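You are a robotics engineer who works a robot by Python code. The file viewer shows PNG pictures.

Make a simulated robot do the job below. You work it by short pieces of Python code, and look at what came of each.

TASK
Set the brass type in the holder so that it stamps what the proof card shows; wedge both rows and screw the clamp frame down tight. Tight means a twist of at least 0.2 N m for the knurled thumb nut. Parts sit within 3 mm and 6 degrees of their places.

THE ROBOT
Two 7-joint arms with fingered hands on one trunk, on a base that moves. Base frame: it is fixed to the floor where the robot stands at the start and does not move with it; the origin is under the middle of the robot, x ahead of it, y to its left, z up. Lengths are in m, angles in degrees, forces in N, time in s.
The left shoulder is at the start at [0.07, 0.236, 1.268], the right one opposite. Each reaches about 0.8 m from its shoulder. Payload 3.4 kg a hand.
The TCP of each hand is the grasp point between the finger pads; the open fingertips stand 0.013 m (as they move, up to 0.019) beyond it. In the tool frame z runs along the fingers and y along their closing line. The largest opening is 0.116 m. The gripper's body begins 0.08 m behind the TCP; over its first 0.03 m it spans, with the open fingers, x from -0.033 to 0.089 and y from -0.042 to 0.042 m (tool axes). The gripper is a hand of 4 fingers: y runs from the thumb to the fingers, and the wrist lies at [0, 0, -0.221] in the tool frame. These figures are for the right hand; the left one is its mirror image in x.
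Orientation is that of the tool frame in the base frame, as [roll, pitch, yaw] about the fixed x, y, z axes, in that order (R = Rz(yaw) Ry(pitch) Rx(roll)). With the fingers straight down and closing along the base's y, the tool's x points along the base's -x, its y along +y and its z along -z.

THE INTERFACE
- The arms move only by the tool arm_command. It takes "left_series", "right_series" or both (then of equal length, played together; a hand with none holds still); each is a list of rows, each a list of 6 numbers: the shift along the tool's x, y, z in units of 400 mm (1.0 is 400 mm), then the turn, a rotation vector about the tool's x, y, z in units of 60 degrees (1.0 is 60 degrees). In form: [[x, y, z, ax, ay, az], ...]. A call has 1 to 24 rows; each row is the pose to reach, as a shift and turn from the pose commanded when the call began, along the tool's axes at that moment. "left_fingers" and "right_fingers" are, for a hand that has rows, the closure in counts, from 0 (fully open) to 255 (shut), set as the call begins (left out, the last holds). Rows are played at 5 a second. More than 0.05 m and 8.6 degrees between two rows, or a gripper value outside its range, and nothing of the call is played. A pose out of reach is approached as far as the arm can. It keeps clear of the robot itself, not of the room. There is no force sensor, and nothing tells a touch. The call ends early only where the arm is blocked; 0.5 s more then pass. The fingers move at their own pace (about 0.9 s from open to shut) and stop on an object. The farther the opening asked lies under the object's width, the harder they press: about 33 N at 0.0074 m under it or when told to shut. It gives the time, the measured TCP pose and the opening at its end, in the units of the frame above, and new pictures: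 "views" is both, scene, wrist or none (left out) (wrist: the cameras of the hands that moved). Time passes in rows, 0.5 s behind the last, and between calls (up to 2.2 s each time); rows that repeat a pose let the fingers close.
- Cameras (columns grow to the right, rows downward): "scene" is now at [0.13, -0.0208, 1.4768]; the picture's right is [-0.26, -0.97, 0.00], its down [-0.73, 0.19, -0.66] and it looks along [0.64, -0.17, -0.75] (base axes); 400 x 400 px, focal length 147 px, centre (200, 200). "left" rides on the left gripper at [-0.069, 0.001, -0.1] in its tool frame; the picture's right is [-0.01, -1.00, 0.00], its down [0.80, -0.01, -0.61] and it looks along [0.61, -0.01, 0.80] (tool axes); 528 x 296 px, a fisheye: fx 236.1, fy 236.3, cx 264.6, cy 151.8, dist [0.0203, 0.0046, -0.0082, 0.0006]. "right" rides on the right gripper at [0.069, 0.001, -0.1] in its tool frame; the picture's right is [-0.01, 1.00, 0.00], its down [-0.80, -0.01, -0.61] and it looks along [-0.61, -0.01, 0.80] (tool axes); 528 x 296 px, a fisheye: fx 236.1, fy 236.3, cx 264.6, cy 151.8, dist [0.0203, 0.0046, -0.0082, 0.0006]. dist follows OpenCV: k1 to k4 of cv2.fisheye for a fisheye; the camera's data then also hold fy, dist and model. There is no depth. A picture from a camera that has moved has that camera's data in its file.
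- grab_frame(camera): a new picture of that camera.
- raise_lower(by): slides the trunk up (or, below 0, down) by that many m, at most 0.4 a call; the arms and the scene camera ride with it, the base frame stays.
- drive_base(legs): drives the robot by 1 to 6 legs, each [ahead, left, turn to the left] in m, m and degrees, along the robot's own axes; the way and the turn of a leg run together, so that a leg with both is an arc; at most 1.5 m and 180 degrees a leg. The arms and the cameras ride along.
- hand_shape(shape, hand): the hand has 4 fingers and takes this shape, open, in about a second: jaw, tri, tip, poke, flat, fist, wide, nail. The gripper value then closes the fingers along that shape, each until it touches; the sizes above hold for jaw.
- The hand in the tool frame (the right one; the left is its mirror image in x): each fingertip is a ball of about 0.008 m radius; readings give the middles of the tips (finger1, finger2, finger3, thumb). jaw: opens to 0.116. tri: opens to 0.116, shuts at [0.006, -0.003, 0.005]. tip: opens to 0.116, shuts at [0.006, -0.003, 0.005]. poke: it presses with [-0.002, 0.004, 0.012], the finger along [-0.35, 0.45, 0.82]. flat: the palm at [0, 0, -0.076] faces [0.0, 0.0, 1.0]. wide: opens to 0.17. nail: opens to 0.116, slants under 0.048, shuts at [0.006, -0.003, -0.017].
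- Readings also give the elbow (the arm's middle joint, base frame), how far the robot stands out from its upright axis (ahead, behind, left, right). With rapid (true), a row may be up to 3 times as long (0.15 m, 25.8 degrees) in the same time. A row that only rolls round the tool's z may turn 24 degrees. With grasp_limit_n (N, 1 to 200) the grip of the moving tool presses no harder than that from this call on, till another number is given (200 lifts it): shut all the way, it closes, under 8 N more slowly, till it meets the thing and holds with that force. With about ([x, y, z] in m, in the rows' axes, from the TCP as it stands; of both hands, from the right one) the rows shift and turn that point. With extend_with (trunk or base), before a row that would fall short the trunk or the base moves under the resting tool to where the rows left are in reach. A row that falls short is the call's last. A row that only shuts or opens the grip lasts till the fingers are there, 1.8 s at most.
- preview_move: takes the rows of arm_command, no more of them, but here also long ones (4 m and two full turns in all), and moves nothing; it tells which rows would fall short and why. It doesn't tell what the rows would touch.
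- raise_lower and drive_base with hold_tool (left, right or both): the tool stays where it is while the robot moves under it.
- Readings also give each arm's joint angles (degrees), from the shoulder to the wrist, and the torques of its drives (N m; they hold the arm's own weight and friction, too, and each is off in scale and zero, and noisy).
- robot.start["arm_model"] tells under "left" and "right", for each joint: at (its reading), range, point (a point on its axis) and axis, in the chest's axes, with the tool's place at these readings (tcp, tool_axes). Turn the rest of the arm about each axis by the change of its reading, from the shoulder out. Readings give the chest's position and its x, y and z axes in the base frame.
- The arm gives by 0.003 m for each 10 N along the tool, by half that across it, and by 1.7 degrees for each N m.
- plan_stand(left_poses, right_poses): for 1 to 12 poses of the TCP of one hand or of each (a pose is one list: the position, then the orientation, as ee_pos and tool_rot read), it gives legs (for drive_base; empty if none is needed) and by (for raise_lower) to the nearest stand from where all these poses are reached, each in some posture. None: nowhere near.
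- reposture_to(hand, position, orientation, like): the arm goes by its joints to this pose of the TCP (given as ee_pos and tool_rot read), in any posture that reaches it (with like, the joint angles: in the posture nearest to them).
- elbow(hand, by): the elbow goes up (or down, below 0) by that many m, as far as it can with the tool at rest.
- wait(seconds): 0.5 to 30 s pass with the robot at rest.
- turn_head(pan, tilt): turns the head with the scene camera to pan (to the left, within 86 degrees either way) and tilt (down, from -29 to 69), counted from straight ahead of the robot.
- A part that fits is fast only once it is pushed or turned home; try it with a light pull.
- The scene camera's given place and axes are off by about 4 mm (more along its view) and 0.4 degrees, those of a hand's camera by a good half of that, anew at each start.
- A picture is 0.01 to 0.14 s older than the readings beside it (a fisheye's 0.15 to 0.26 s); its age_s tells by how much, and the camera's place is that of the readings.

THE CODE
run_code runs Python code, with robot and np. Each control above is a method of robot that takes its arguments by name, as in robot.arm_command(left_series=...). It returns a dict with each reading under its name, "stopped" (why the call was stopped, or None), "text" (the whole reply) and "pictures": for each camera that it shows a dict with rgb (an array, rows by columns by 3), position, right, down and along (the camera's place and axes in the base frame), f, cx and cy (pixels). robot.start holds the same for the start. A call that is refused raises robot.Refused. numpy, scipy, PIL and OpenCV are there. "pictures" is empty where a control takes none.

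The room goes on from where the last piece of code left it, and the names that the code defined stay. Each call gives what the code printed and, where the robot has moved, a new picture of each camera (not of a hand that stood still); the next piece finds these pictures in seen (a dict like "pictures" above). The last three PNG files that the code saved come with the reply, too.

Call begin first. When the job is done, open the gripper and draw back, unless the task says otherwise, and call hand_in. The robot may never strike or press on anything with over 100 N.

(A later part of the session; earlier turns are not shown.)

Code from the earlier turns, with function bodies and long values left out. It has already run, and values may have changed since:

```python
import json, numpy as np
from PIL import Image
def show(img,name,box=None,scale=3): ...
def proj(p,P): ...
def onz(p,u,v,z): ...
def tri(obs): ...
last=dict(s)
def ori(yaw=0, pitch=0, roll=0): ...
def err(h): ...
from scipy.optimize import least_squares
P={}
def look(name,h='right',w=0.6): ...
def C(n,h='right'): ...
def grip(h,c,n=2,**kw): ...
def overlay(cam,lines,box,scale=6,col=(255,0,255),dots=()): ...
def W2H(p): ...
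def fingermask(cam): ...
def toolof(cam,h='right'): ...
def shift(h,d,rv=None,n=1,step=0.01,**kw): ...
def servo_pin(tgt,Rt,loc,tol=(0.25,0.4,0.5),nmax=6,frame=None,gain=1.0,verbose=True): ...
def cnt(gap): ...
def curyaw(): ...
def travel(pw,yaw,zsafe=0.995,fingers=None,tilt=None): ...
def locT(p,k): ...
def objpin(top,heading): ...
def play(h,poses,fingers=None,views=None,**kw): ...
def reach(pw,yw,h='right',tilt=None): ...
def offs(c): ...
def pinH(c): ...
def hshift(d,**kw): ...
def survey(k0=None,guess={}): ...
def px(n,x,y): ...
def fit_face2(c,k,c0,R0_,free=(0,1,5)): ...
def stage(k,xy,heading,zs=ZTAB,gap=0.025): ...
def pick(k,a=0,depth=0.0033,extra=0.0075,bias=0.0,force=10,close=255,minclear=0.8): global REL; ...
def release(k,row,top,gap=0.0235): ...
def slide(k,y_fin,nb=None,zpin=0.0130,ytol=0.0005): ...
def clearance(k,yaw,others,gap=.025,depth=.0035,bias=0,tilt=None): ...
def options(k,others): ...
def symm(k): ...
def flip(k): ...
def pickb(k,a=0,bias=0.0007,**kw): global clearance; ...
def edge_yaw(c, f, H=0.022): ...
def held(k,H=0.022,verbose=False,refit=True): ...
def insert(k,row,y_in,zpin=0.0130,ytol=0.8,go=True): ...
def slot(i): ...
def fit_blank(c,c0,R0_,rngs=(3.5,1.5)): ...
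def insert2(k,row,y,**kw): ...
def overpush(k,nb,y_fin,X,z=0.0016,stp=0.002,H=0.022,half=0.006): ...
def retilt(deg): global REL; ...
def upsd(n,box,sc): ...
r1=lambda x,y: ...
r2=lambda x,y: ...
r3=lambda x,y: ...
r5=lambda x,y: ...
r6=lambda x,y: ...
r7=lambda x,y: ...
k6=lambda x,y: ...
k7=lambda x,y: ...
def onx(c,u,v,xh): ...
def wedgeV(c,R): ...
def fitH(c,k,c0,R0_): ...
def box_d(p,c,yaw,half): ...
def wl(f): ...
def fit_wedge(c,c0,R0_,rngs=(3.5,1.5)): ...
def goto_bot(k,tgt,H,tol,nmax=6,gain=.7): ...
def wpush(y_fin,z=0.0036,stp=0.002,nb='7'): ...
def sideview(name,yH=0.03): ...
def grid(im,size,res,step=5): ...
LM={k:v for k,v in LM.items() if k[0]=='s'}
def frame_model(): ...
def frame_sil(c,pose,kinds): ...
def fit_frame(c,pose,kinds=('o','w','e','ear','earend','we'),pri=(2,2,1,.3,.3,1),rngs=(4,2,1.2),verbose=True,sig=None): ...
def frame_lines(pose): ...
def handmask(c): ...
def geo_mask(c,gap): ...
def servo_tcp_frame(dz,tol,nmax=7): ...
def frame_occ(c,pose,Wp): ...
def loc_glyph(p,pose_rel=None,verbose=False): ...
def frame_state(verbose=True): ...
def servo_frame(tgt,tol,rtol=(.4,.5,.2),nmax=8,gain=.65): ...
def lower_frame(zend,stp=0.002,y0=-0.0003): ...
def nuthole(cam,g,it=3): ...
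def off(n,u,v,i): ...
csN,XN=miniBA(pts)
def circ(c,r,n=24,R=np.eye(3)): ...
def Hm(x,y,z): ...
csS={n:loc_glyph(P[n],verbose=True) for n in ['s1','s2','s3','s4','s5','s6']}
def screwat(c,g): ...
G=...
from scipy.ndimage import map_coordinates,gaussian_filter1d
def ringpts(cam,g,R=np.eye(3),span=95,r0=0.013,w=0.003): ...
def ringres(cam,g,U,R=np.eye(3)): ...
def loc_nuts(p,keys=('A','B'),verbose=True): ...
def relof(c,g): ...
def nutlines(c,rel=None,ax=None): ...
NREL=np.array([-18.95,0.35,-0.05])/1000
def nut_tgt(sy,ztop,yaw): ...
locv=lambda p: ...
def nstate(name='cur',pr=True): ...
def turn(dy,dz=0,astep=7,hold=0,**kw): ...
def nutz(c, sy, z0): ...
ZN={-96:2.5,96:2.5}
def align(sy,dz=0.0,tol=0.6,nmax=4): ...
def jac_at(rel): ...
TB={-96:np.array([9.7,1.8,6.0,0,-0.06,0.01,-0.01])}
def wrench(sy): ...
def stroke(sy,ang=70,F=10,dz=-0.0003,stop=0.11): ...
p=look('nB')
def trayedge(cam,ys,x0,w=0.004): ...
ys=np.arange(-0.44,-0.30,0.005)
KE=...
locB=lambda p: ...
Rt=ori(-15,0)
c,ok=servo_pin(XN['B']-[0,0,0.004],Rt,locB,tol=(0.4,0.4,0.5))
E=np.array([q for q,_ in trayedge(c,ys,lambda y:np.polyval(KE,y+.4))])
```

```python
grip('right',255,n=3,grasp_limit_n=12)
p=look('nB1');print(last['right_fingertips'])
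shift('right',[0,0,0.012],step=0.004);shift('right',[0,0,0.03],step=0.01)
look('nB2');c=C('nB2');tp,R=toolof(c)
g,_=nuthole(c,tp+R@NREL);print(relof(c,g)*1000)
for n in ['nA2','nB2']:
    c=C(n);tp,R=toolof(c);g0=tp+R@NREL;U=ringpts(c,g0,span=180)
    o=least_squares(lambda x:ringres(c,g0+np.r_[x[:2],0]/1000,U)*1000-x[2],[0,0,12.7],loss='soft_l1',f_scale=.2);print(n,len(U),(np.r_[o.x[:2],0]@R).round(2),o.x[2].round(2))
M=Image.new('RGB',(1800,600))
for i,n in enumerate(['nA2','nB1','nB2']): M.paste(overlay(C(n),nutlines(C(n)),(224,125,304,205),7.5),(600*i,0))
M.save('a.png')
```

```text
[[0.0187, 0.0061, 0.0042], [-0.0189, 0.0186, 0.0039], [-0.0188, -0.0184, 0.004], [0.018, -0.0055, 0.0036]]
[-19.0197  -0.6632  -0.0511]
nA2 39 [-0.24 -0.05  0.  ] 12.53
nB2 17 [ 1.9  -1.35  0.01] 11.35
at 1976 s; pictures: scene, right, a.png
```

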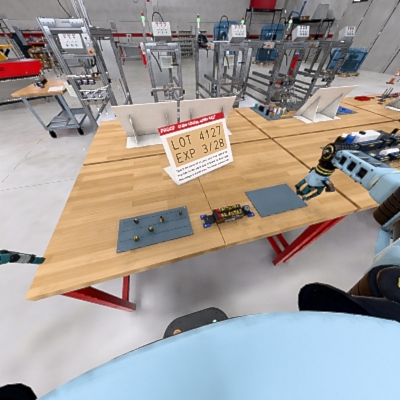

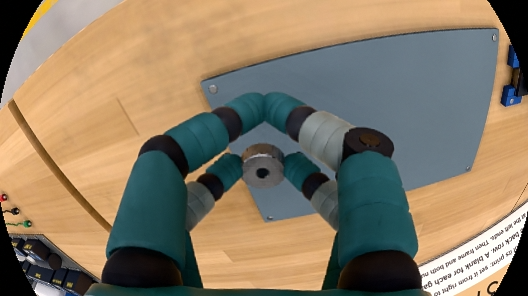

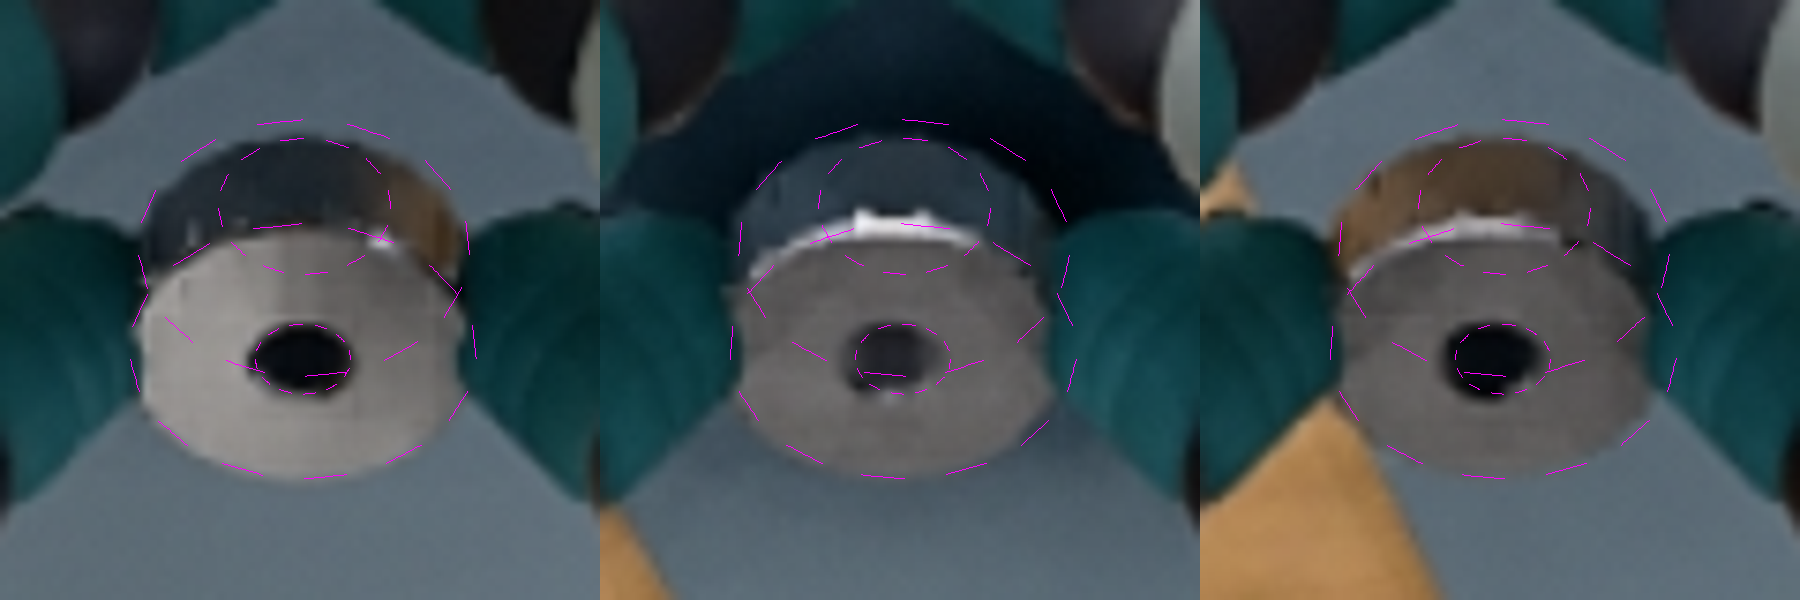

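```python
NREL=np.array([-19.5,-0.55,0.55])/1000
tg,Rt=nut_tgt(96,22,270)
travel(tg,270,zsafe=1.0,tilt=0)
c,ok=servo_pin(tg,Rt,locv,tol=(0.35,0.35,0.8),gain=0.8);P['h2']=P['cur']
s=nstate();c=s['c']
X=Hm(0,96,-9)
overlay(c,nutlines(c)+circ(X,.002)+circ(X-[0,0,.0103],.003)[::2],(164,70,364,296),5).save('a.png')
```

```text
glyphs ['L', 'E', 'O', 'T', 'P', '4', '3', '/', '1', '2b', '2a', '8', '7'] max res 0.68 dx [ 0.16 -1.17 -1.28 -0.03  0.01  0.  ]
  e [-1.05  1.73 -2.54] rv [-0.08 -0.14 -0.1 ]
glyphs ['L', 'E', 'O', 'T', 'P', '4', '3', '/', '1', '2b', '2a', '8', '7'] max res 0.32 dx [-0.04 -1.63 -1.15 -0.03  0.01  0.  ]
  e [-0.91  1.56 -0.2 ] rv [-0.12 -0.1  -0.07]
glyphs ['E', 'O', 'T', 'P', '4', '3', '/', '1', '2b', '2a', '8', '7'] max res 0.29 dx [-0.01 -2.23  0.03 -0.   -0.    0.02]
  e [ 1.06 -0.23  0.13] rv [-0.27 -0.09 -0.15]
glyphs ['L', 'E', 'O', 'T', 'P', '4', '3', '1', '2b', '2a', '8', '7', 'sBR'] max res 0.69 dx [-0.79 -2.01 -0.37 -0.05 -0.02  0.02]
  e [ 0.19 -0.17  0.89] rv [-0.15 -0.08 -0.09]
glyphs ['E', 'T', 'P', '4', '3', '/', '1', '2b', '2a', '8', '7'] max res 0.25 dx [-1.26 -1.22 -1.47 -0.01 -0.01  0.01]
  e [0.39 0.02 0.55] rv [-0.15 -0.06 -0.08]
glyphs ['L', 'E', 'O', 'T', 'P', '4', '3', '/', '1', '2b', '2a', '8', '7'] max res 0.55 dx [ 0.02 -0.17 -0.36 -0.03  0.01 -0.  ]
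  e [-0.39 -0.26 -0.25] rv [-0.12 -0.08 -0.06]
t 1995.3 yaw 270 nut [ 0.38 96.2  22.23] slip [-0.22 -0.04] err [ 0.7 -4.1  1.3] [0.1 0.1 0.1] tq [12.1   0.06  6.11  0.13 -0.05  0.02  0.  ] ng 13
at 1995 s; pictures: scene, right, a.png
```

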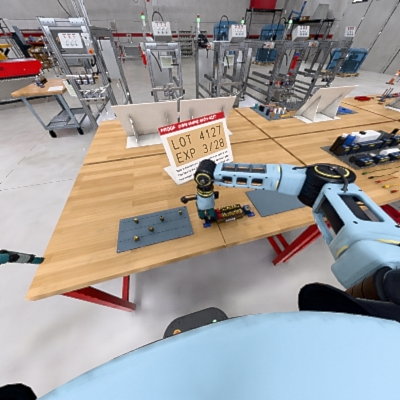

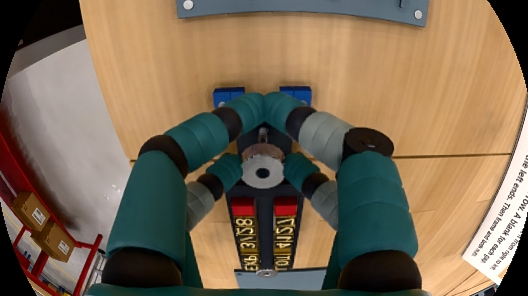

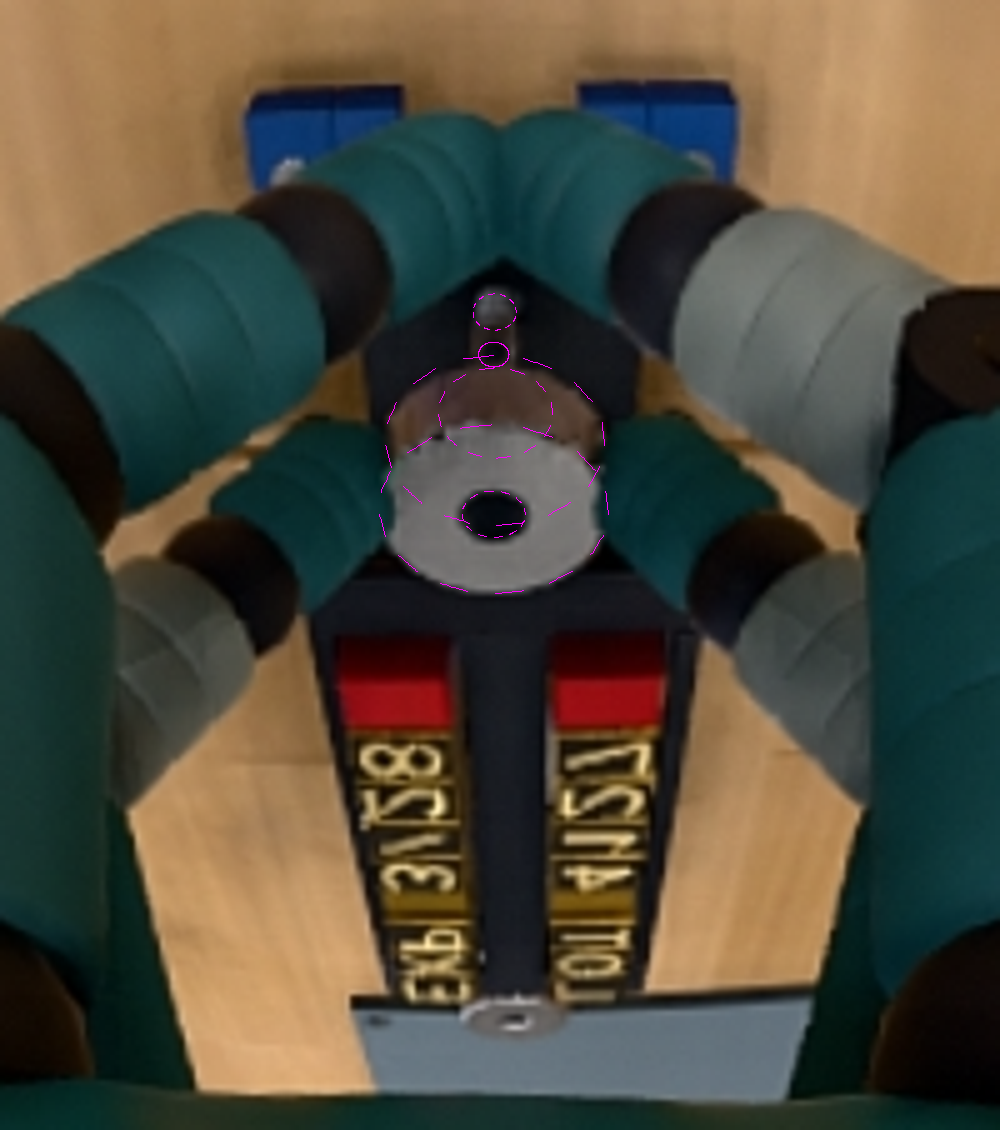

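```python
c=s['c']
for k,uv in [('tLF',(188,5)),('tLB',(418,15))]:
    g=onz(c,*uv,0.907);o=[]
    for n in ['s4','s5','s6']:
        u,v=proj(csS[n],g)
        if 10<u<518 and 6<v<280:
            g2,a=screwat(csS[n],g);print(k,n,W2H(g2)*1000,a,(u,v));o.append((csS[n],*proj(csS[n],g2)))
    if len(o)>1:
        X,r=tri(o);print(W2H(X)*1000,r)
        if np.abs(np.array(r)).max()<0.6: LM[k]=W2H(X)
tg,Rt=nut_tgt(96,12,270)
shift('right',[0,0,-0.009],step=0.003)
c,ok=servo_pin(tg,Rt,locv,tol=(0.4,0.4,1.0),gain=0.6)
s=nstate();TB[96]=s['tq'].copy()
```

```text
tLF s4 [-38.5646 183.093  -25.4667] 61 (np.float64(137.65854885988506), np.float64(98.98822703893673))
tLB s5 [101.212  183.2495 -25.4667] 623 (np.float64(408.3953041101985), np.float64(11.740062789747327))
tLB s6 [ 99.8532 183.6582 -25.4667] 329 (np.float64(425.5365371071515), np.float64(103.5930689561217))
[102.5329 183.536  -27.6995] [array([-0. , -0.4]), array([-0.2,  0.2])]
glyphs ['O', 'T', 'P', '4', '3', '/', '1', '2b', '2a', '8', '7'] max res 0.24 dx [ 0.08 -1.63 -0.34 -0.01  0.   -0.  ]
  e [-0.12 -0.16 -0.71] rv [-0.15 -0.09 -0.05]
t 1997.4 yaw 270 nut [ 0.16 96.01 12.71] slip [-0.22 -0.06] err [ 0.6 -3.6  1.3] [0.1 0.1 0.1] tq [12.08 -0.05  6.16  0.27 -0.01  0.01 -0.02] ng 10
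at 1997 s; pictures: scene, right
```

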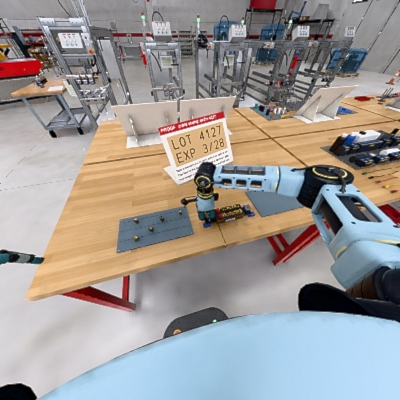

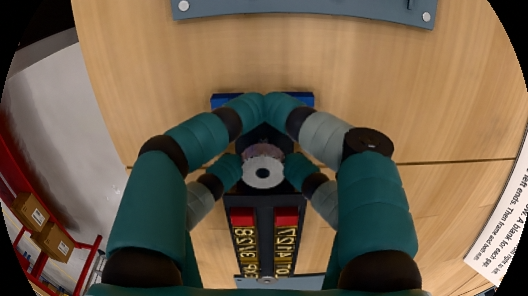

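```python
LM.pop('tLB',None);LM.pop('tLF',None)
for i in range(12):
    d=np.r_[(np.array([0,96])-s['pred'][:2])*0.4,-1.3 if s['pred'][2]>5 else -0.8]/1000
    hshift(d);s=nstate('e%d'%i);f,t=wrench(96);print('     F',f.round(1),round(t,3))
    if np.abs(s['rel'][:2]).max()>0.9 or f[2]<-2.2 or s['pred'][2]<1.2: break
overlay(s['c'],nutlines(s['c']),(164,70,364,296),5).save('a.png')
```

```text
t 1998.4 yaw 270 nut [-0.14 96.47 12.08] slip [-0.19 -0.07] err [-0.4 -2.5  1.8] [0.1 0.1 0.1] tq [11.96 -0.05  6.25  0.18 -0.03  0.   -0.02] ng 11
     F [ 0.1 -0.  -0. ] 0.004
t 1999.6 yaw 270 nut [ 0.77 96.42 10.58] slip [-0.22 -0.06] err [ 0.1 -3.6  0.5] [0.1 0.1 0.2] tq [12.06  0.07  6.13  0.27 -0.02  0.02 -0.03] ng 10
     F [ 0.  -0.1 -0.1] -0.01
t 2000.8 yaw 270 nut [ 0.47 96.46  8.67] slip [-0.21 -0.08] err [ 1.  -2.7  2.3] [0.1 0.1 0.1] tq [12.06  0.13  6.15  0.3  -0.03  0.01 -0.02] ng 11
     F [ 0.  -0.1 -0. ] 0.0
t 2002.0 yaw 270 nut [ 0.1  96.01  8.3 ] slip [-0.19 -0.11] err [ 0.5 -2.6  1.3] [0.1 0.1 0.1] tq [12.08 -0.1   6.14  0.27 -0.04  0.01 -0.03] ng 10
     F [ 0.1 -0.  -0. ] -0.009
t 2003.2 yaw 270 nut [-0.09 95.66  6.39] slip [-0.18 -0.07] err [ 0.8 -4.4  0.6] [0.1 0.1 0.1] tq [11.97  0.09  6.22  0.31 -0.02  0.   -0.02] ng 10
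     F [ 0. -0.  0.] 0.0
t 2004.1 yaw 270 nut [-0.3  95.88  5.78] slip [-0.18 -0.06] err [ 0.1 -3.8  2.3] [0.1 0.1 0.1] tq [12.06  0.01  6.15  0.26 -0.03  0.01 -0.03] ng 10
     F [ 0.1 -0.1 -0.1] -0.009
t 2005.3 yaw 270 nut [ 0.37 96.2   3.62] slip [ 0.35 -0.27] err [ 0.6 -2.9 -1. ] [0.2 0.1 0.1] tq [12.77  1.23  6.59 -0.26 -0.42  0.13 -0.05] ng 9
     F [ 1.3 -1.5  1.1] -0.004
t 2006.2 yaw 270 nut [ 0.29 96.3   3.22] slip [-0.1  -0.19] err [ 0.6 -2.7 -0.6] [0.1 0.  0.1] tq [11.91 -0.08  5.81  0.18 -0.08  0.1  -0.03] ng 8
     F [-0.  -0.4 -0.6] -0.012
t 2007.1 yaw 270 nut [ 0.3  96.42  3.24] slip [-0.18 -0.12] err [ 0.7 -2.6  0.2] [0.1 0.1 0.1] tq [11.56  0.23  5.86  0.29 -0.01  0.07 -0.03] ng 8
     F [-0.2 -0.3 -0.8] -0.014
t 2008.2 yaw 270 nut [-0.05 97.09  3.09] slip [-0.35 -0.02] err [ 0.2 -2.5  2. ] [0.1 0.  0.2] tq [10.4   0.56  4.77  0.07  0.04  0.33 -0.01] ng 8
     F [-0.9 -1.3 -3.1] -0.008
at 2008 s; pictures: scene, right, a.png
```

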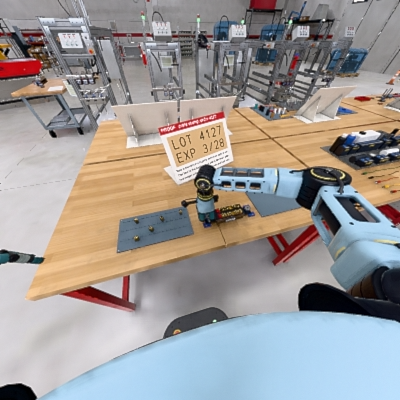

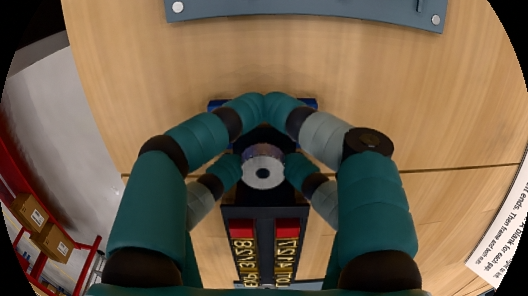

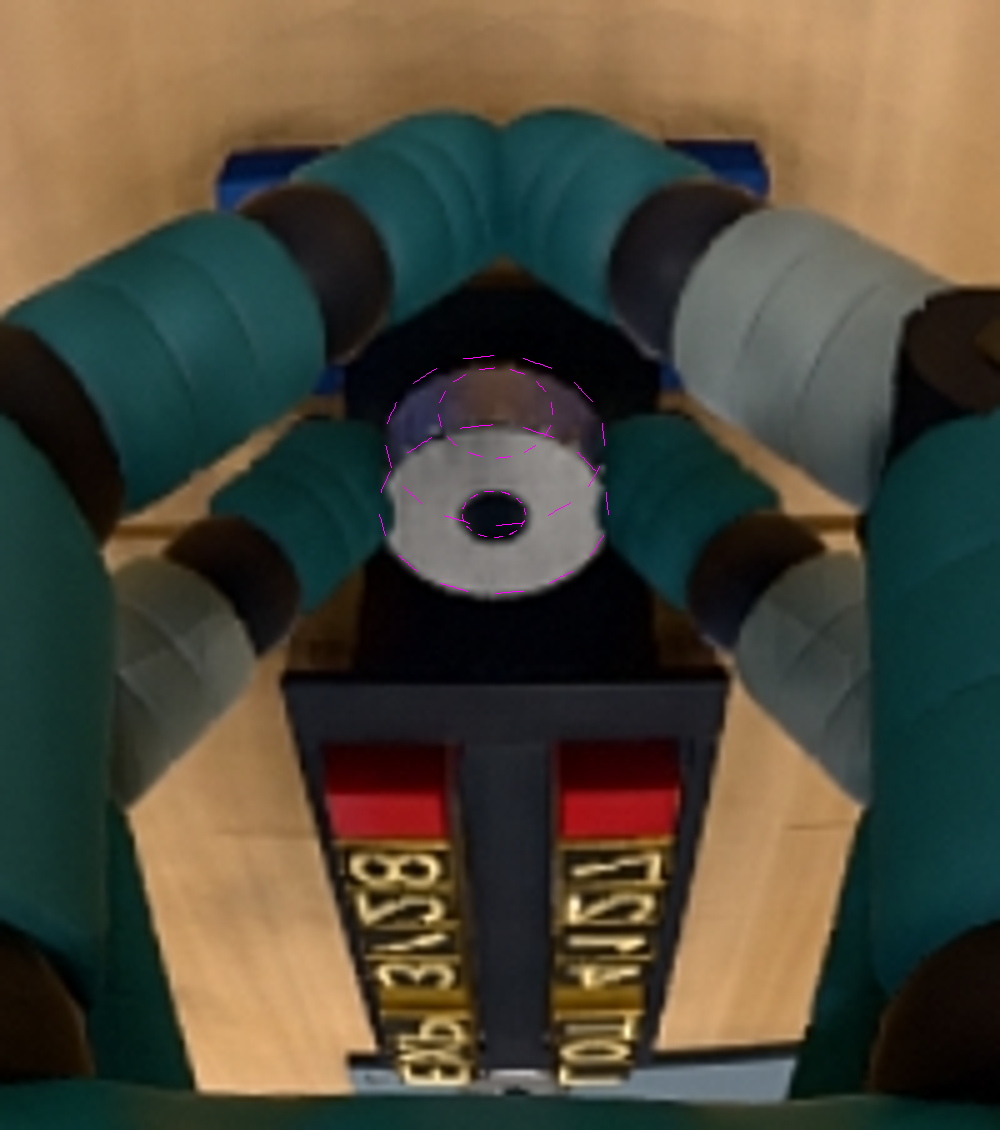

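```python
turn(-18);print(wrench(96));turn(-17);print(wrench(96))
grip('right',cnt(0.035),n=2);print('free',last['right_joint torques']);ta=np.array(last['right_joint torques'])
NREL=np.array([-18.95,0.1,-0.05])/1000
turn(35,0.0005);p=look('g1');c=loc_glyph(p);print(nutz(c,96,2.8));tp,R=toolof(c);print(W2H(tp+R@NREL)*1000)
turn(35);p=look('g2');c=loc_glyph(p,verbose=True);q=nutz(c,96,2.8);print(q);tp,R=toolof(c);print(W2H(tp+R@NREL)*1000);print('free',last['right_joint torques'],last['right_joint angles'])
tb=np.array(last['right_joint torques']);TB[96]=(ta+tb)/2;TB[96][6]=-0.01;ZN[96]=q[2]
for k in range(4):
    if stroke(96,stop=0.12): print('seated?');break
p=look('cur');show(P['cur']['rgb'],'a.png',box=(134,70,394,296),scale=4)
```

```text
(array([ 1.775 , -0.6196, -1.3927]), np.float64(0.043229049677943256))
(array([ 0.5649, -0.4047, -1.727 ]), np.float64(0.05255446390994763))
free [12.03, 0.14, 5.97, 0.31, -0.04, -0.03, -0.03]
[-0.1296 96.0062  2.6728]
[ 1.3977 96.6243  3.7554]
glyphs ['T', '4', '1', '2b', '7', 'sBL', 'sFL'] max res 0.32 dx [ 0.8  -0.4   0.87  0.02  0.03 -0.05]
[-0.0896 95.9415  2.8901]
[ 0.6557 95.1055  3.9596]
free [11.37, -0.12, 5.97, 0.33, -0.01, 0.01, -0.01] [78.9, 38.2, -94.4, 98.0, -100.3, 79.9, -154.3]
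t 2024.5 nut [-0.06 95.96  2.83] turned 70.0 twist0 -0.023 twist [0.022 0.035] F [-1.7 -0.5  1.1] j7 0.05
t 2035.0 nut [ 0.07 96.05  2.58] turned 70.0 twist0 -0.034 twist [0.056 0.039] F [1.8 0.3 1.3] j7 0.01
t 2047.7 nut [ 0.05 96.03  2.48] turned 70.0 twist0 0.013 twist [-0.026  0.044] F [-1.5  0.7  1.4] j7 0.07
t 2063.4 nut [-0.02 95.99  2.02] turned 70.0 twist0 -0.032 twist [ 0.029 -0.033] F [0.8 0.6 1.8] j7 -0.05
at 2067 s; pictures: scene, right, a.png
```

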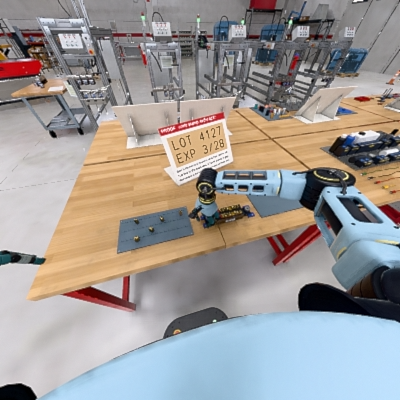

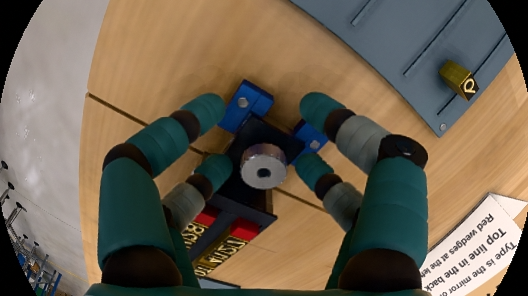

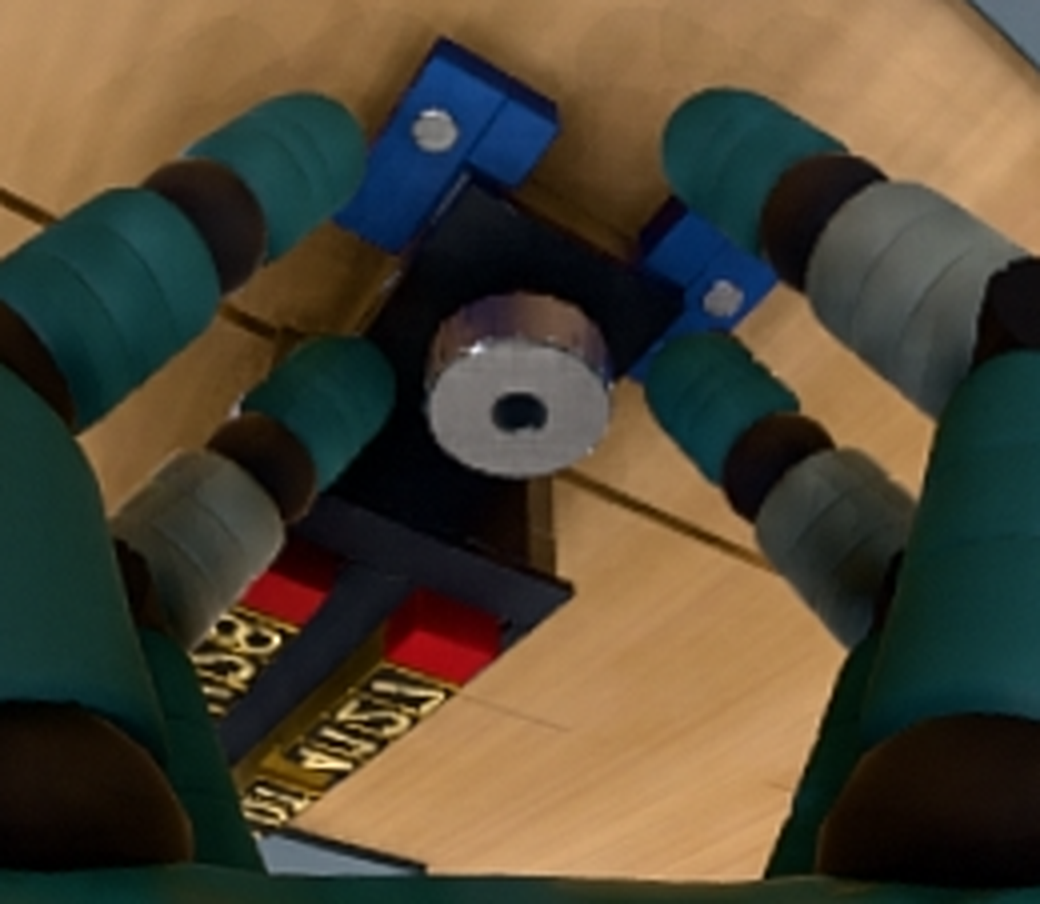

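```python
for k in range(12):
    if stroke(96,stop=0.105): print('seated?');break
p=look('cur');show(P['cur']['rgb'],'a.png',box=(134,70,394,296),scale=3)
```

```text
t 2076.4 nut [ 0.06 96.04  1.95] turned 70.0 twist0 -0.014 twist [0.043 0.016] F [ 0.2 -0.2  1.7] j7 0.0
t 2090.4 nut [-0.03 95.98  1.98] turned 70.0 twist0 -0.017 twist [0.025 0.036] F [0.9 0.4 2.1] j7 0.02
t 2104.9 nut [-0.03 95.98  1.82] turned 70.0 twist0 0.001 twist [0.035 0.029] F [1.  2.1 2.7] j7 0.03
t 2115.1 nut [-0.03 95.98  1.28] turned 70.0 twist0 -0.018 twist [0.058 0.027] F [ 1.   0.6 -0.8] j7 0.01
t 2128.8 nut [-0.1  95.94  1.42] turned 70.0 twist0 -0.048 twist [0.046 0.018] F [2.4 0.7 1.6] j7 -0.02
t 2141.3 nut [-0.26 95.83  0.99] turned 70.0 twist0 -0.029 twist [0.021 0.046] F [-0.3 -0.5  0.9] j7 0.04
t 2153.8 nut [-0.3  95.81  0.69] turned 70.0 twist0 0.021 twist [0.04  0.022] F [ 2.3 -0.7  2.5] j7 -0.03
t 2168.6 nut [-0.06 95.96  0.76] turned 70.0 twist0 -0.007 twist [0.048 0.042] F [ 0.2 -2.7  0.5] j7 0.0
t 2181.3 nut [-0.02 95.99  0.64] turned 70.0 twist0 -0.028 twist [ 0.06  -0.012] F [-1.3  0.4  0.6] j7 0.0
t 2193.8 nut [ 0.07 96.05 -0.1 ] turned 70.0 twist0 -0.031 twist [0.029 0.038] F [-0.6 -1.1  1.9] j7 0.03
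t 2204.5 nut [-0.01 95.99  0.3 ] turned 70.0 twist0 -0.018 twist [0.037 0.013] F [ 2.5 -0.8 -0.6] j7 -0.04
t 2219.2 nut [-0.17 95.89  0.23] turned 70.0 twist0 0.013 twist [0.043 0.017] F [-1.1 -0.4 -0.5] j7 0.02
at 2223 s; pictures: scene, a.png
```

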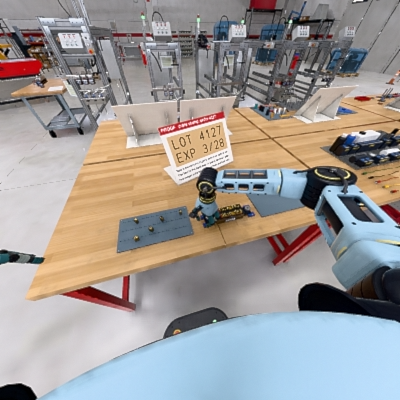

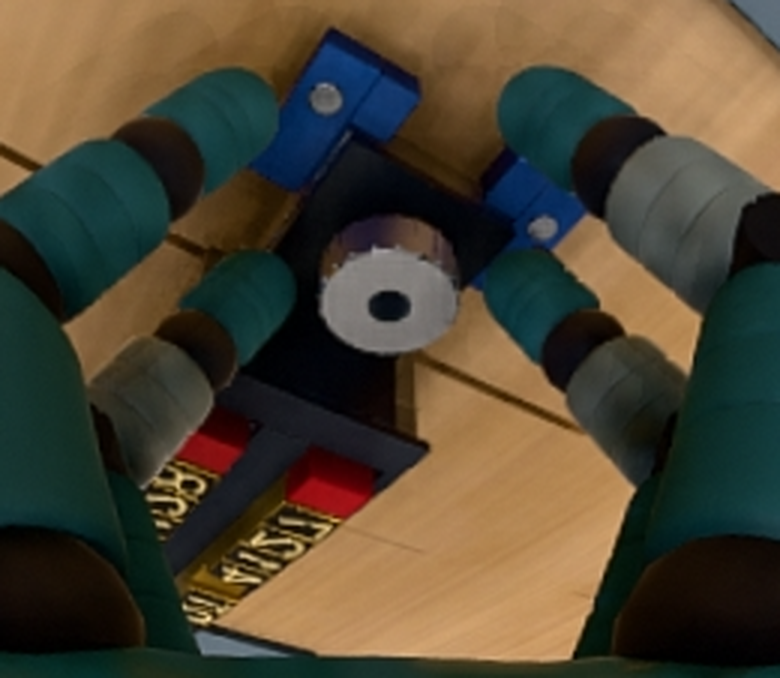

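```python
for k in range(12):
    if stroke(96,stop=0.09): print('seated?');break
p=look('cur');show(P['cur']['rgb'],'a.png',box=(134,70,394,296),scale=3);print(curyaw(),err('right'))
```

```text
t 2229.3 nut [-0.01 95.99 -0.13] turned 70.0 twist0 -0.025 twist [ 0.049 -0.007] F [ 0.1  0.9 -0.7] j7 -0.01
t 2240.0 nut [ 0.01 96.   -0.31] turned 70.0 twist0 -0.037 twist [0.04  0.022] F [ 0.7  0.5 -1.3] j7 0.01
t 2252.3 nut [ 0.08 96.05 -0.48] turned 70.0 twist0 -0.036 twist [0.047 0.039] F [-0.7  2.4  1.4] j7 0.07
t 2262.7 nut [-0.05 95.97 -0.83] turned 70.0 twist0 -0.013 twist [0.035 0.004] F [-0.3  1.8  1.4] j7 0.02
t 2277.8 nut [ 0.07 96.05 -0.72] turned 70.0 twist0 0.003 twist [ 0.023 -0.018] F [0.8 0.2 2.2] j7 -0.04
t 2289.4 nut [-0.14 95.91 -1.1 ] turned 70.0 twist0 -0.029 twist [0.077 0.133] F [1.7 1.5 1.1] j7 0.12
seated?
235.00000000000017 (array([ 2. , -4.9,  3.9]), array([0.14, 0.02, 0.3 ]))
at 2290 s; pictures: scene, right, a.png
```

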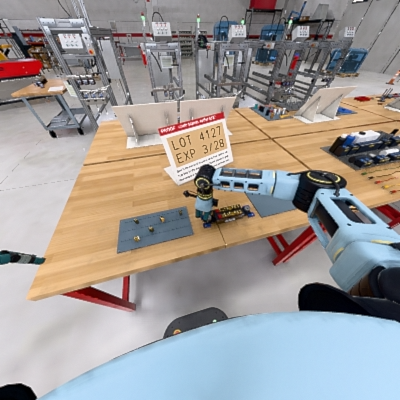

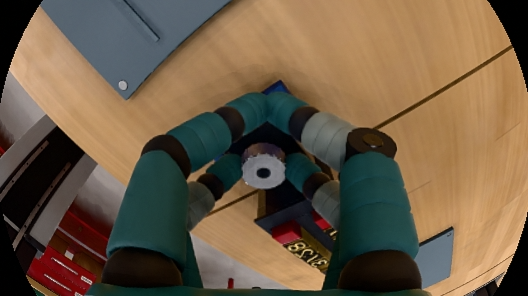

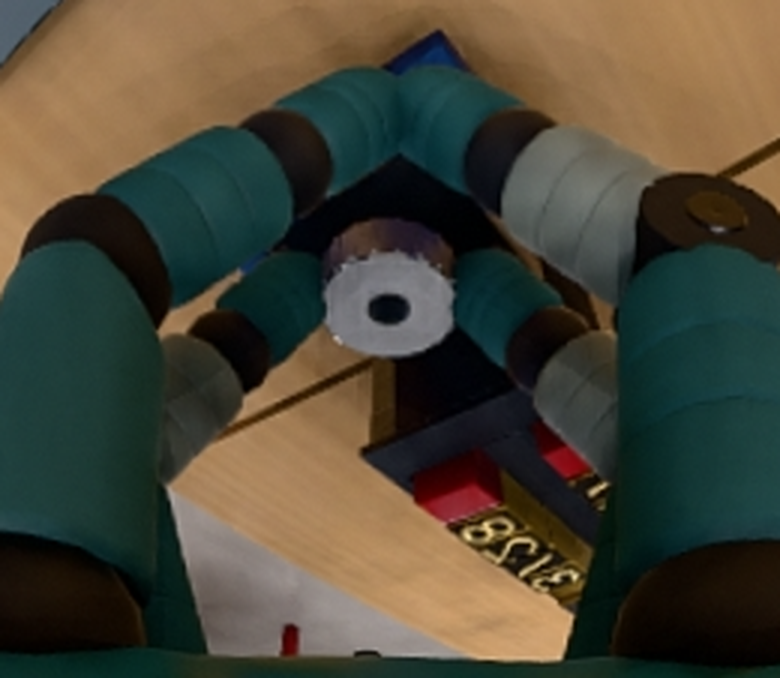

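```python
def tighten(sy,F=30,ang=63,stepa=7,stop=0.36):
    q,e,c=align(sy);print('nut',q.round(2),'e',e.round(1))
    grip('right',255,n=3,grasp_limit_n=F);print('  gripped',wrench(sy),last['right_fingertips']);done=0;hit=False
    while done<ang:
        turn(-stepa);done+=stepa;f,t=wrench(sy);er=err('right')
        print('  %d twist %.3f'%(done,t),'F',f.round(1),'j7',last['right_joint torques'][6],'lag',er[1][2])
        if t>stop or np.abs(f).max()>15: hit=True;break
    return done,hit
grip('right',cnt(0.035),n=1);turn(70,0.0003,astep=8)
done,hit=tighten(96)
p=look('cur');show(P['cur']['rgb'],'a.png',box=(134,70,394,296),scale=3);print(wrench(96),last['right_fingertips'])
```

```text
nut [-0.02 95.99 -0.94] e [ 0.4 -0.3  0.6]
  gripped (array([0.4021, 0.0302, 0.6525]), np.float64(-0.05138031627586564)) [[0.0195, 0.0074, 0.0044], [-0.0196, 0.0184, 0.0044], [-0.0193, -0.0167, 0.0038], [0.0191, -0.0017, 0.003]]
  7 twist 0.087 F [-1.5  1.2  0.7] j7 0.09 lag 0.3
  14 twist 0.150 F [ 0.1 -0.1 -0.9] j7 0.14 lag 0.6
  21 twist 0.169 F [1.6 0.7 1.1] j7 0.13 lag 0.2
  28 twist 0.176 F [0.4 0.1 0.9] j7 0.16 lag 0.3
  35 twist 0.198 F [3.1 1.3 0.8] j7 0.13 lag 0.3
  42 twist 0.232 F [0.9 1.7 1.2] j7 0.21 lag 0.4
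  49 twist 0.244 F [ 0.4  2.5 -0.2] j7 0.24 lag 0.6
  56 twist 0.289 F [0.7 3.2 1.4] j7 0.29 lag 0.6
  63 twist 0.313 F [-0.7  1.5 -0.4] j7 0.33 lag 0.7
(array([-1.3626,  1.349 , -0.9321]), np.float64(0.29433341695842574)) [[0.0195, 0.0074, 0.0044], [-0.0186, 0.0177, 0.0047], [-0.0193, -0.0167, 0.0038], [0.0191, -0.0017, 0.003]]
at 2306 s; pictures: scene, right, a.png
```

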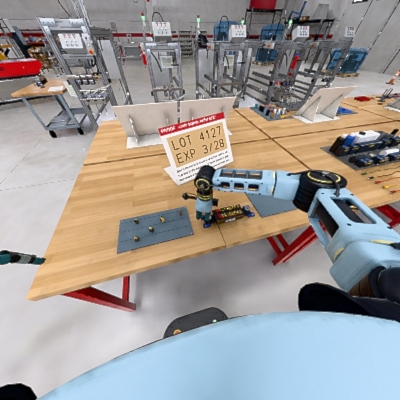

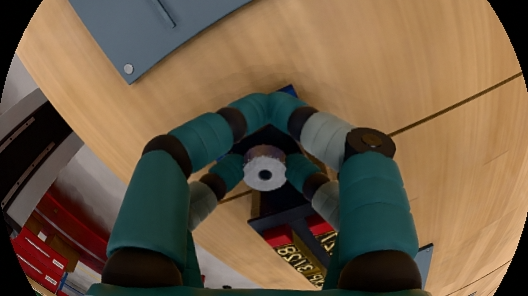

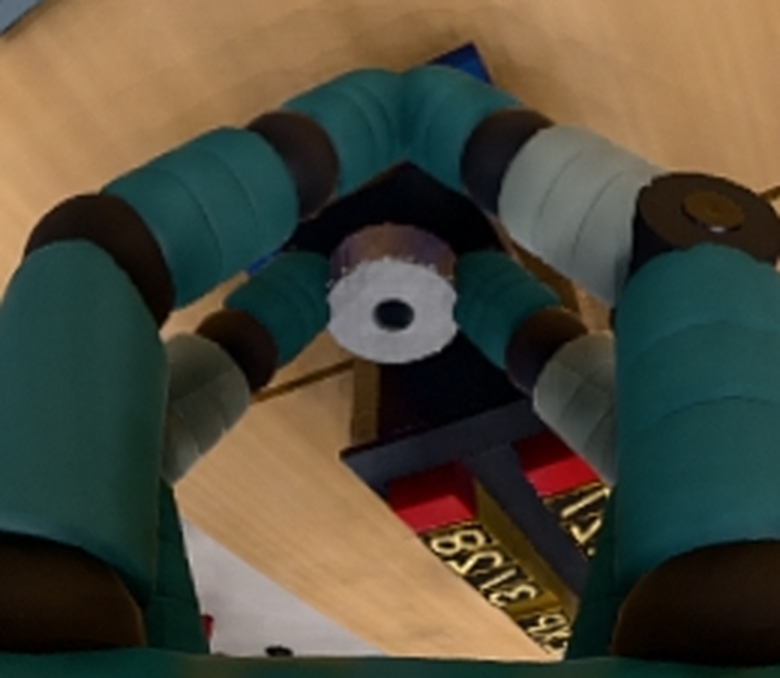

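```python
grip('right',cnt(0.035),n=2);print('free',wrench(96));turn(50,0.0,astep=8)
done,hit=tighten(96,F=33,ang=42,stepa=6,stop=0.365)
p=look('cur');show(P['cur']['rgb'],'a.png',box=(134,70,394,296),scale=3);print(wrench(96),last['right_fingertips'])
```

```text
free (array([-0.0052,  0.0243,  0.3883]), np.float64(0.009076720002465092))
nut [ 0.04 96.01 -1.4 ] e [ 0.9 -0.1 -0.8]
  gripped (array([ 0.5619, -1.8327,  1.395 ]), np.float64(-0.06433162610310066)) [[0.019, 0.0061, 0.0027], [-0.0196, 0.0193, 0.0042], [-0.0195, -0.016, 0.0034], [0.0186, -0.0028, 0.0027]]
  6 twist 0.095 F [ 0.1 -1.1  1.4] j7 0.09 lag 0.5
  12 twist 0.161 F [ 0.7 -0.4  1.3] j7 0.14 lag 0.3
  18 twist 0.318 F [ 0.9 -0.2  1.1] j7 0.29 lag 0.7
  24 twist 0.328 F [1.6 0.7 3.3] j7 0.29 lag 0.5
  30 twist 0.353 F [2.1 1.1 2.1] j7 0.31 lag 0.6
  36 twist 0.399 F [0.2 0.4 1.6] j7 0.39 lag 0.5
(array([ 0.5209, -0.1795,  1.7899]), np.float64(0.35958380458154515)) [[0.019, 0.0061, 0.0027], [-0.0187, 0.0175, 0.0041], [-0.0195, -0.016, 0.0034], [0.0186, -0.0028, 0.0027]]
at 2324 s; pictures: scene, right, a.png
```

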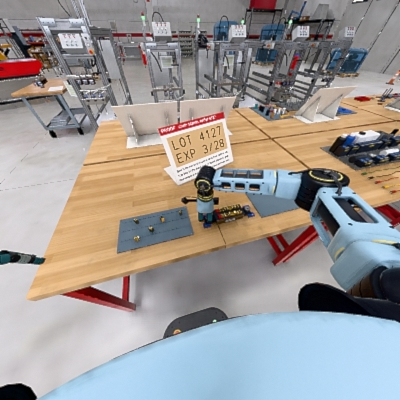

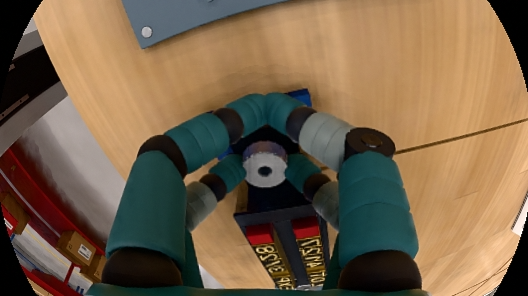

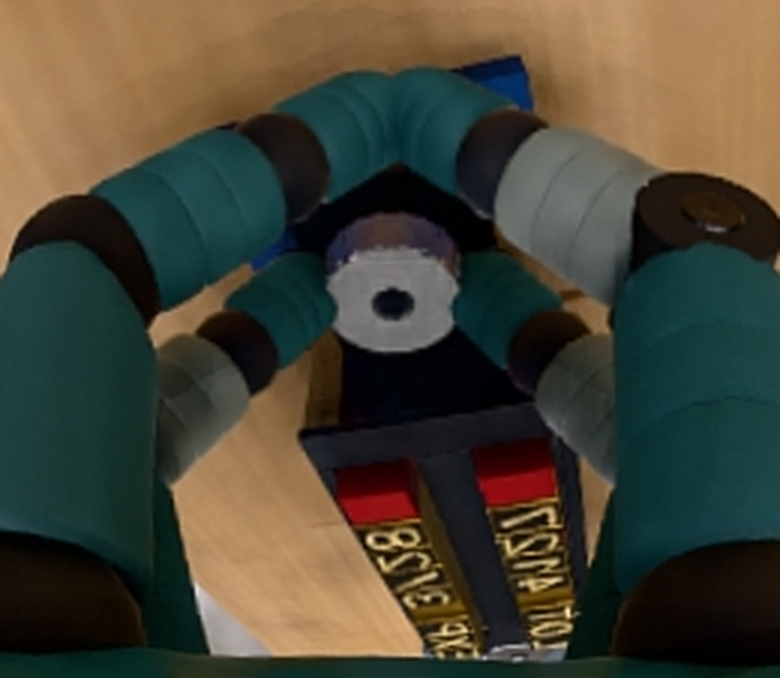

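```python
grip('right',cnt(0.036),n=2);p=look('cur');print('free',wrench(96),last['right_fingertips'])
turn(270-curyaw(),0.001);shift('right',[0,0,0.04],step=0.01)
tg,Rt=nut_tgt(-96,18,125)
travel(tg,125,zsafe=0.99,tilt=0)
c,ok=servo_pin(tg,Rt,loc_glyph,tol=(0.8,0.8,1.5),gain=0.8)
shift('right',[0,0,-0.012],step=0.004)
tg,Rt=nut_tgt(-96,0,125)
c,ok=servo_pin(tg,Rt,loc_glyph,tol=(0.8,0.8,1.0),gain=0.8)
ZN[-96]=-1.5;print(wrench(-96),last['right_joint torques']);TB[-96][:6]=np.array(last['right_joint torques'])[:6]
done,hit=tighten(-96,F=33,ang=70,stepa=7,stop=0.365)
p=look('cur');show(P['cur']['rgb'],'a.png',box=(134,70,394,296),scale=3);print(wrench(-96),last['right_fingertips'])
```

```text
free (array([-0.0721, -0.0848,  0.1552]), np.float64(-0.01078898894863123)) [[0.0188, 0.0251, 0.0051], [-0.019, 0.0258, 0.0048], [-0.0189, -0.0275, 0.0046], [0.0194, -0.0245, 0.0037]]
  e [-1.98  1.98 -3.49] rv [-0.14  0.24  0.02]
  e [-0.15  1.36 -1.34] rv [-0.13  0.31  0.04]
  e [ 0.28  0.16 -0.52] rv [-0.12  0.32  0.02]
  e [ 1.1   1.71 -5.44] rv [-0.05  0.22 -0.02]
  e [-0.19 -0.59 -0.65] rv [-0.12  0.19  0.03]
(array([ 0.0058, -0.0346,  0.2085]), np.float64(-0.021072318667811698)) [9.98, 1.88, 5.97, 0.1, -0.09, 0.01, -0.03]
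nut [ -0.42 -96.27  -1.48] e [ 0.3  0.3 -0.2]
  gripped (array([0.8586, 0.1774, 1.2006]), np.float64(-0.07369764421961786)) [[0.0183, 0.0043, 0.0038], [-0.019, 0.017, 0.0036], [-0.0193, -0.0175, 0.0044], [0.0191, -0.0044, 0.0026]]
  7 twist 0.126 F [ 2.2 -1.4  2.8] j7 0.14 lag 0.3
  14 twist 0.145 F [ 2.  -1.4  1.6] j7 0.16 lag 0.2
  21 twist 0.124 F [ 0.  -1.3  3.5] j7 0.11 lag 0.3
  28 twist 0.161 F [ 1.9 -1.   1.5] j7 0.18 lag 0.4
  35 twist 0.170 F [ 1.5 -1.8  1.3] j7 0.19 lag 0.4
  42 twist 0.187 F [ 1.6 -1.6  1.5] j7 0.21 lag 0.6
  49 twist 0.203 F [ 2.6 -2.1  1.5] j7 0.25 lag 0.6
  56 twist 0.225 F [ 3.8 -2.3  1.5] j7 0.3 lag 0.5
  63 twist 0.275 F [ 3.  -1.6  3. ] j7 0.33 lag 0.6
  70 twist 0.258 F [ 1.  -2.6  2.7] j7 0.29 lag 0.5
(array([ 0.8346, -2.5097,  2.8114]), np.float64(0.24900057231860515)) [[0.0183, 0.0043, 0.0038], [-0.019, 0.017, 0.0036], [-0.0193, -0.0175, 0.0044], [0.0191, -0.0044, 0.0026]]
at 2360 s; pictures: scene, right, a.png
```

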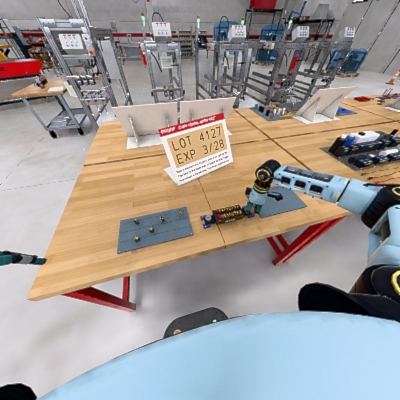

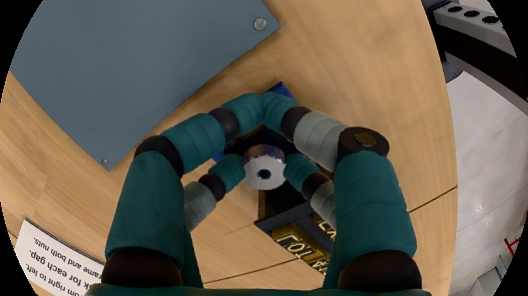

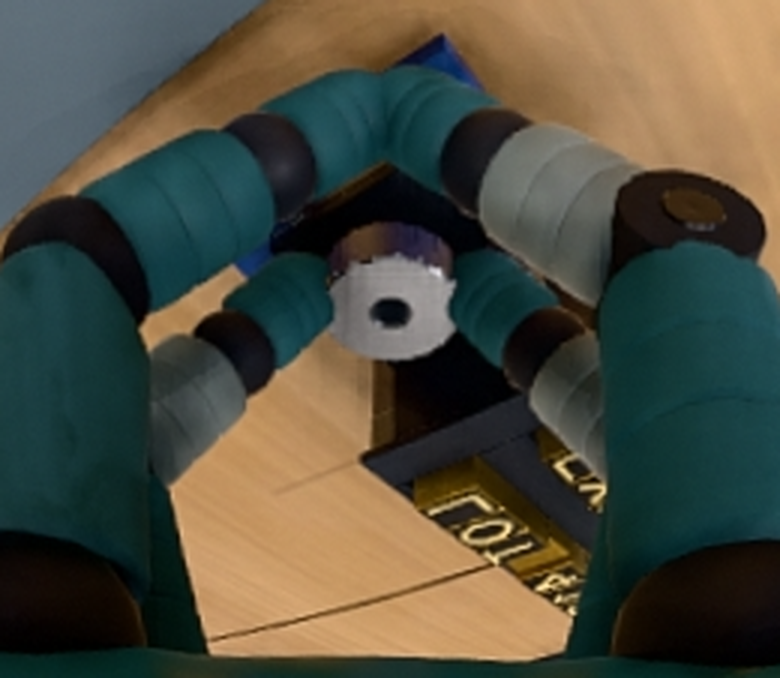

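```python
grip('right',cnt(0.035),n=2);print('free',wrench(-96));turn(65,0.0,astep=8)
done,hit=tighten(-96,F=33,ang=60,stepa=6,stop=0.365)
p=look('cur');show(P['cur']['rgb'],'a.png',box=(134,70,394,296),scale=3);print(wrench(-96),last['right_fingertips'])
```

```text
free (array([-0.1826,  0.1731, -0.8134]), np.float64(-0.006504968251924799))
nut [ -0.28 -96.15  -1.41] e [-0.4  0.4  0.5]
  gripped (array([-0.0701, -0.1392,  1.1471]), np.float64(-0.01799831059981703)) [[0.0185, 0.0073, 0.0038], [-0.0196, 0.018, 0.0045], [-0.0187, -0.0171, 0.0034], [0.0184, -0.0019, 0.0031]]
  6 twist 0.273 F [ 1.9 -0.6  1.1] j7 0.29 lag 0.4
  12 twist 0.304 F [ 2.5 -0.4  0.9] j7 0.33 lag 0.6
  18 twist 0.330 F [ 2.9 -0.1  1.4] j7 0.37 lag 0.5
  24 twist 0.336 F [ 1.8 -0.6  3.2] j7 0.36 lag 0.8
  30 twist 0.359 F [ 2.1 -1.3  4. ] j7 0.39 lag 1.0
  36 twist 0.054 F [1.9 3.5 1.5] j7 0.07 lag 0.1
  42 twist 0.216 F [3.2 6.5 0.8] j7 0.24 lag 0.1
  48 twist 0.204 F [2.8 8.6 0.3] j7 0.19 lag 0.4
  54 twist 0.068 F [ 6.8 15.7  1.8] j7 0.05 lag 0.1
(array([ 7.7045, 16.0517,  1.278 ]), np.float64(0.08057809396180958)) [[0.0185, 0.0073, 0.0038], [-0.0182, 0.0144, 0.0039], [-0.0187, -0.012, 0.0025], [0.0184, -0.0019, 0.0031]]
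at 2376 s; pictures: scene, right, left, a.png
```

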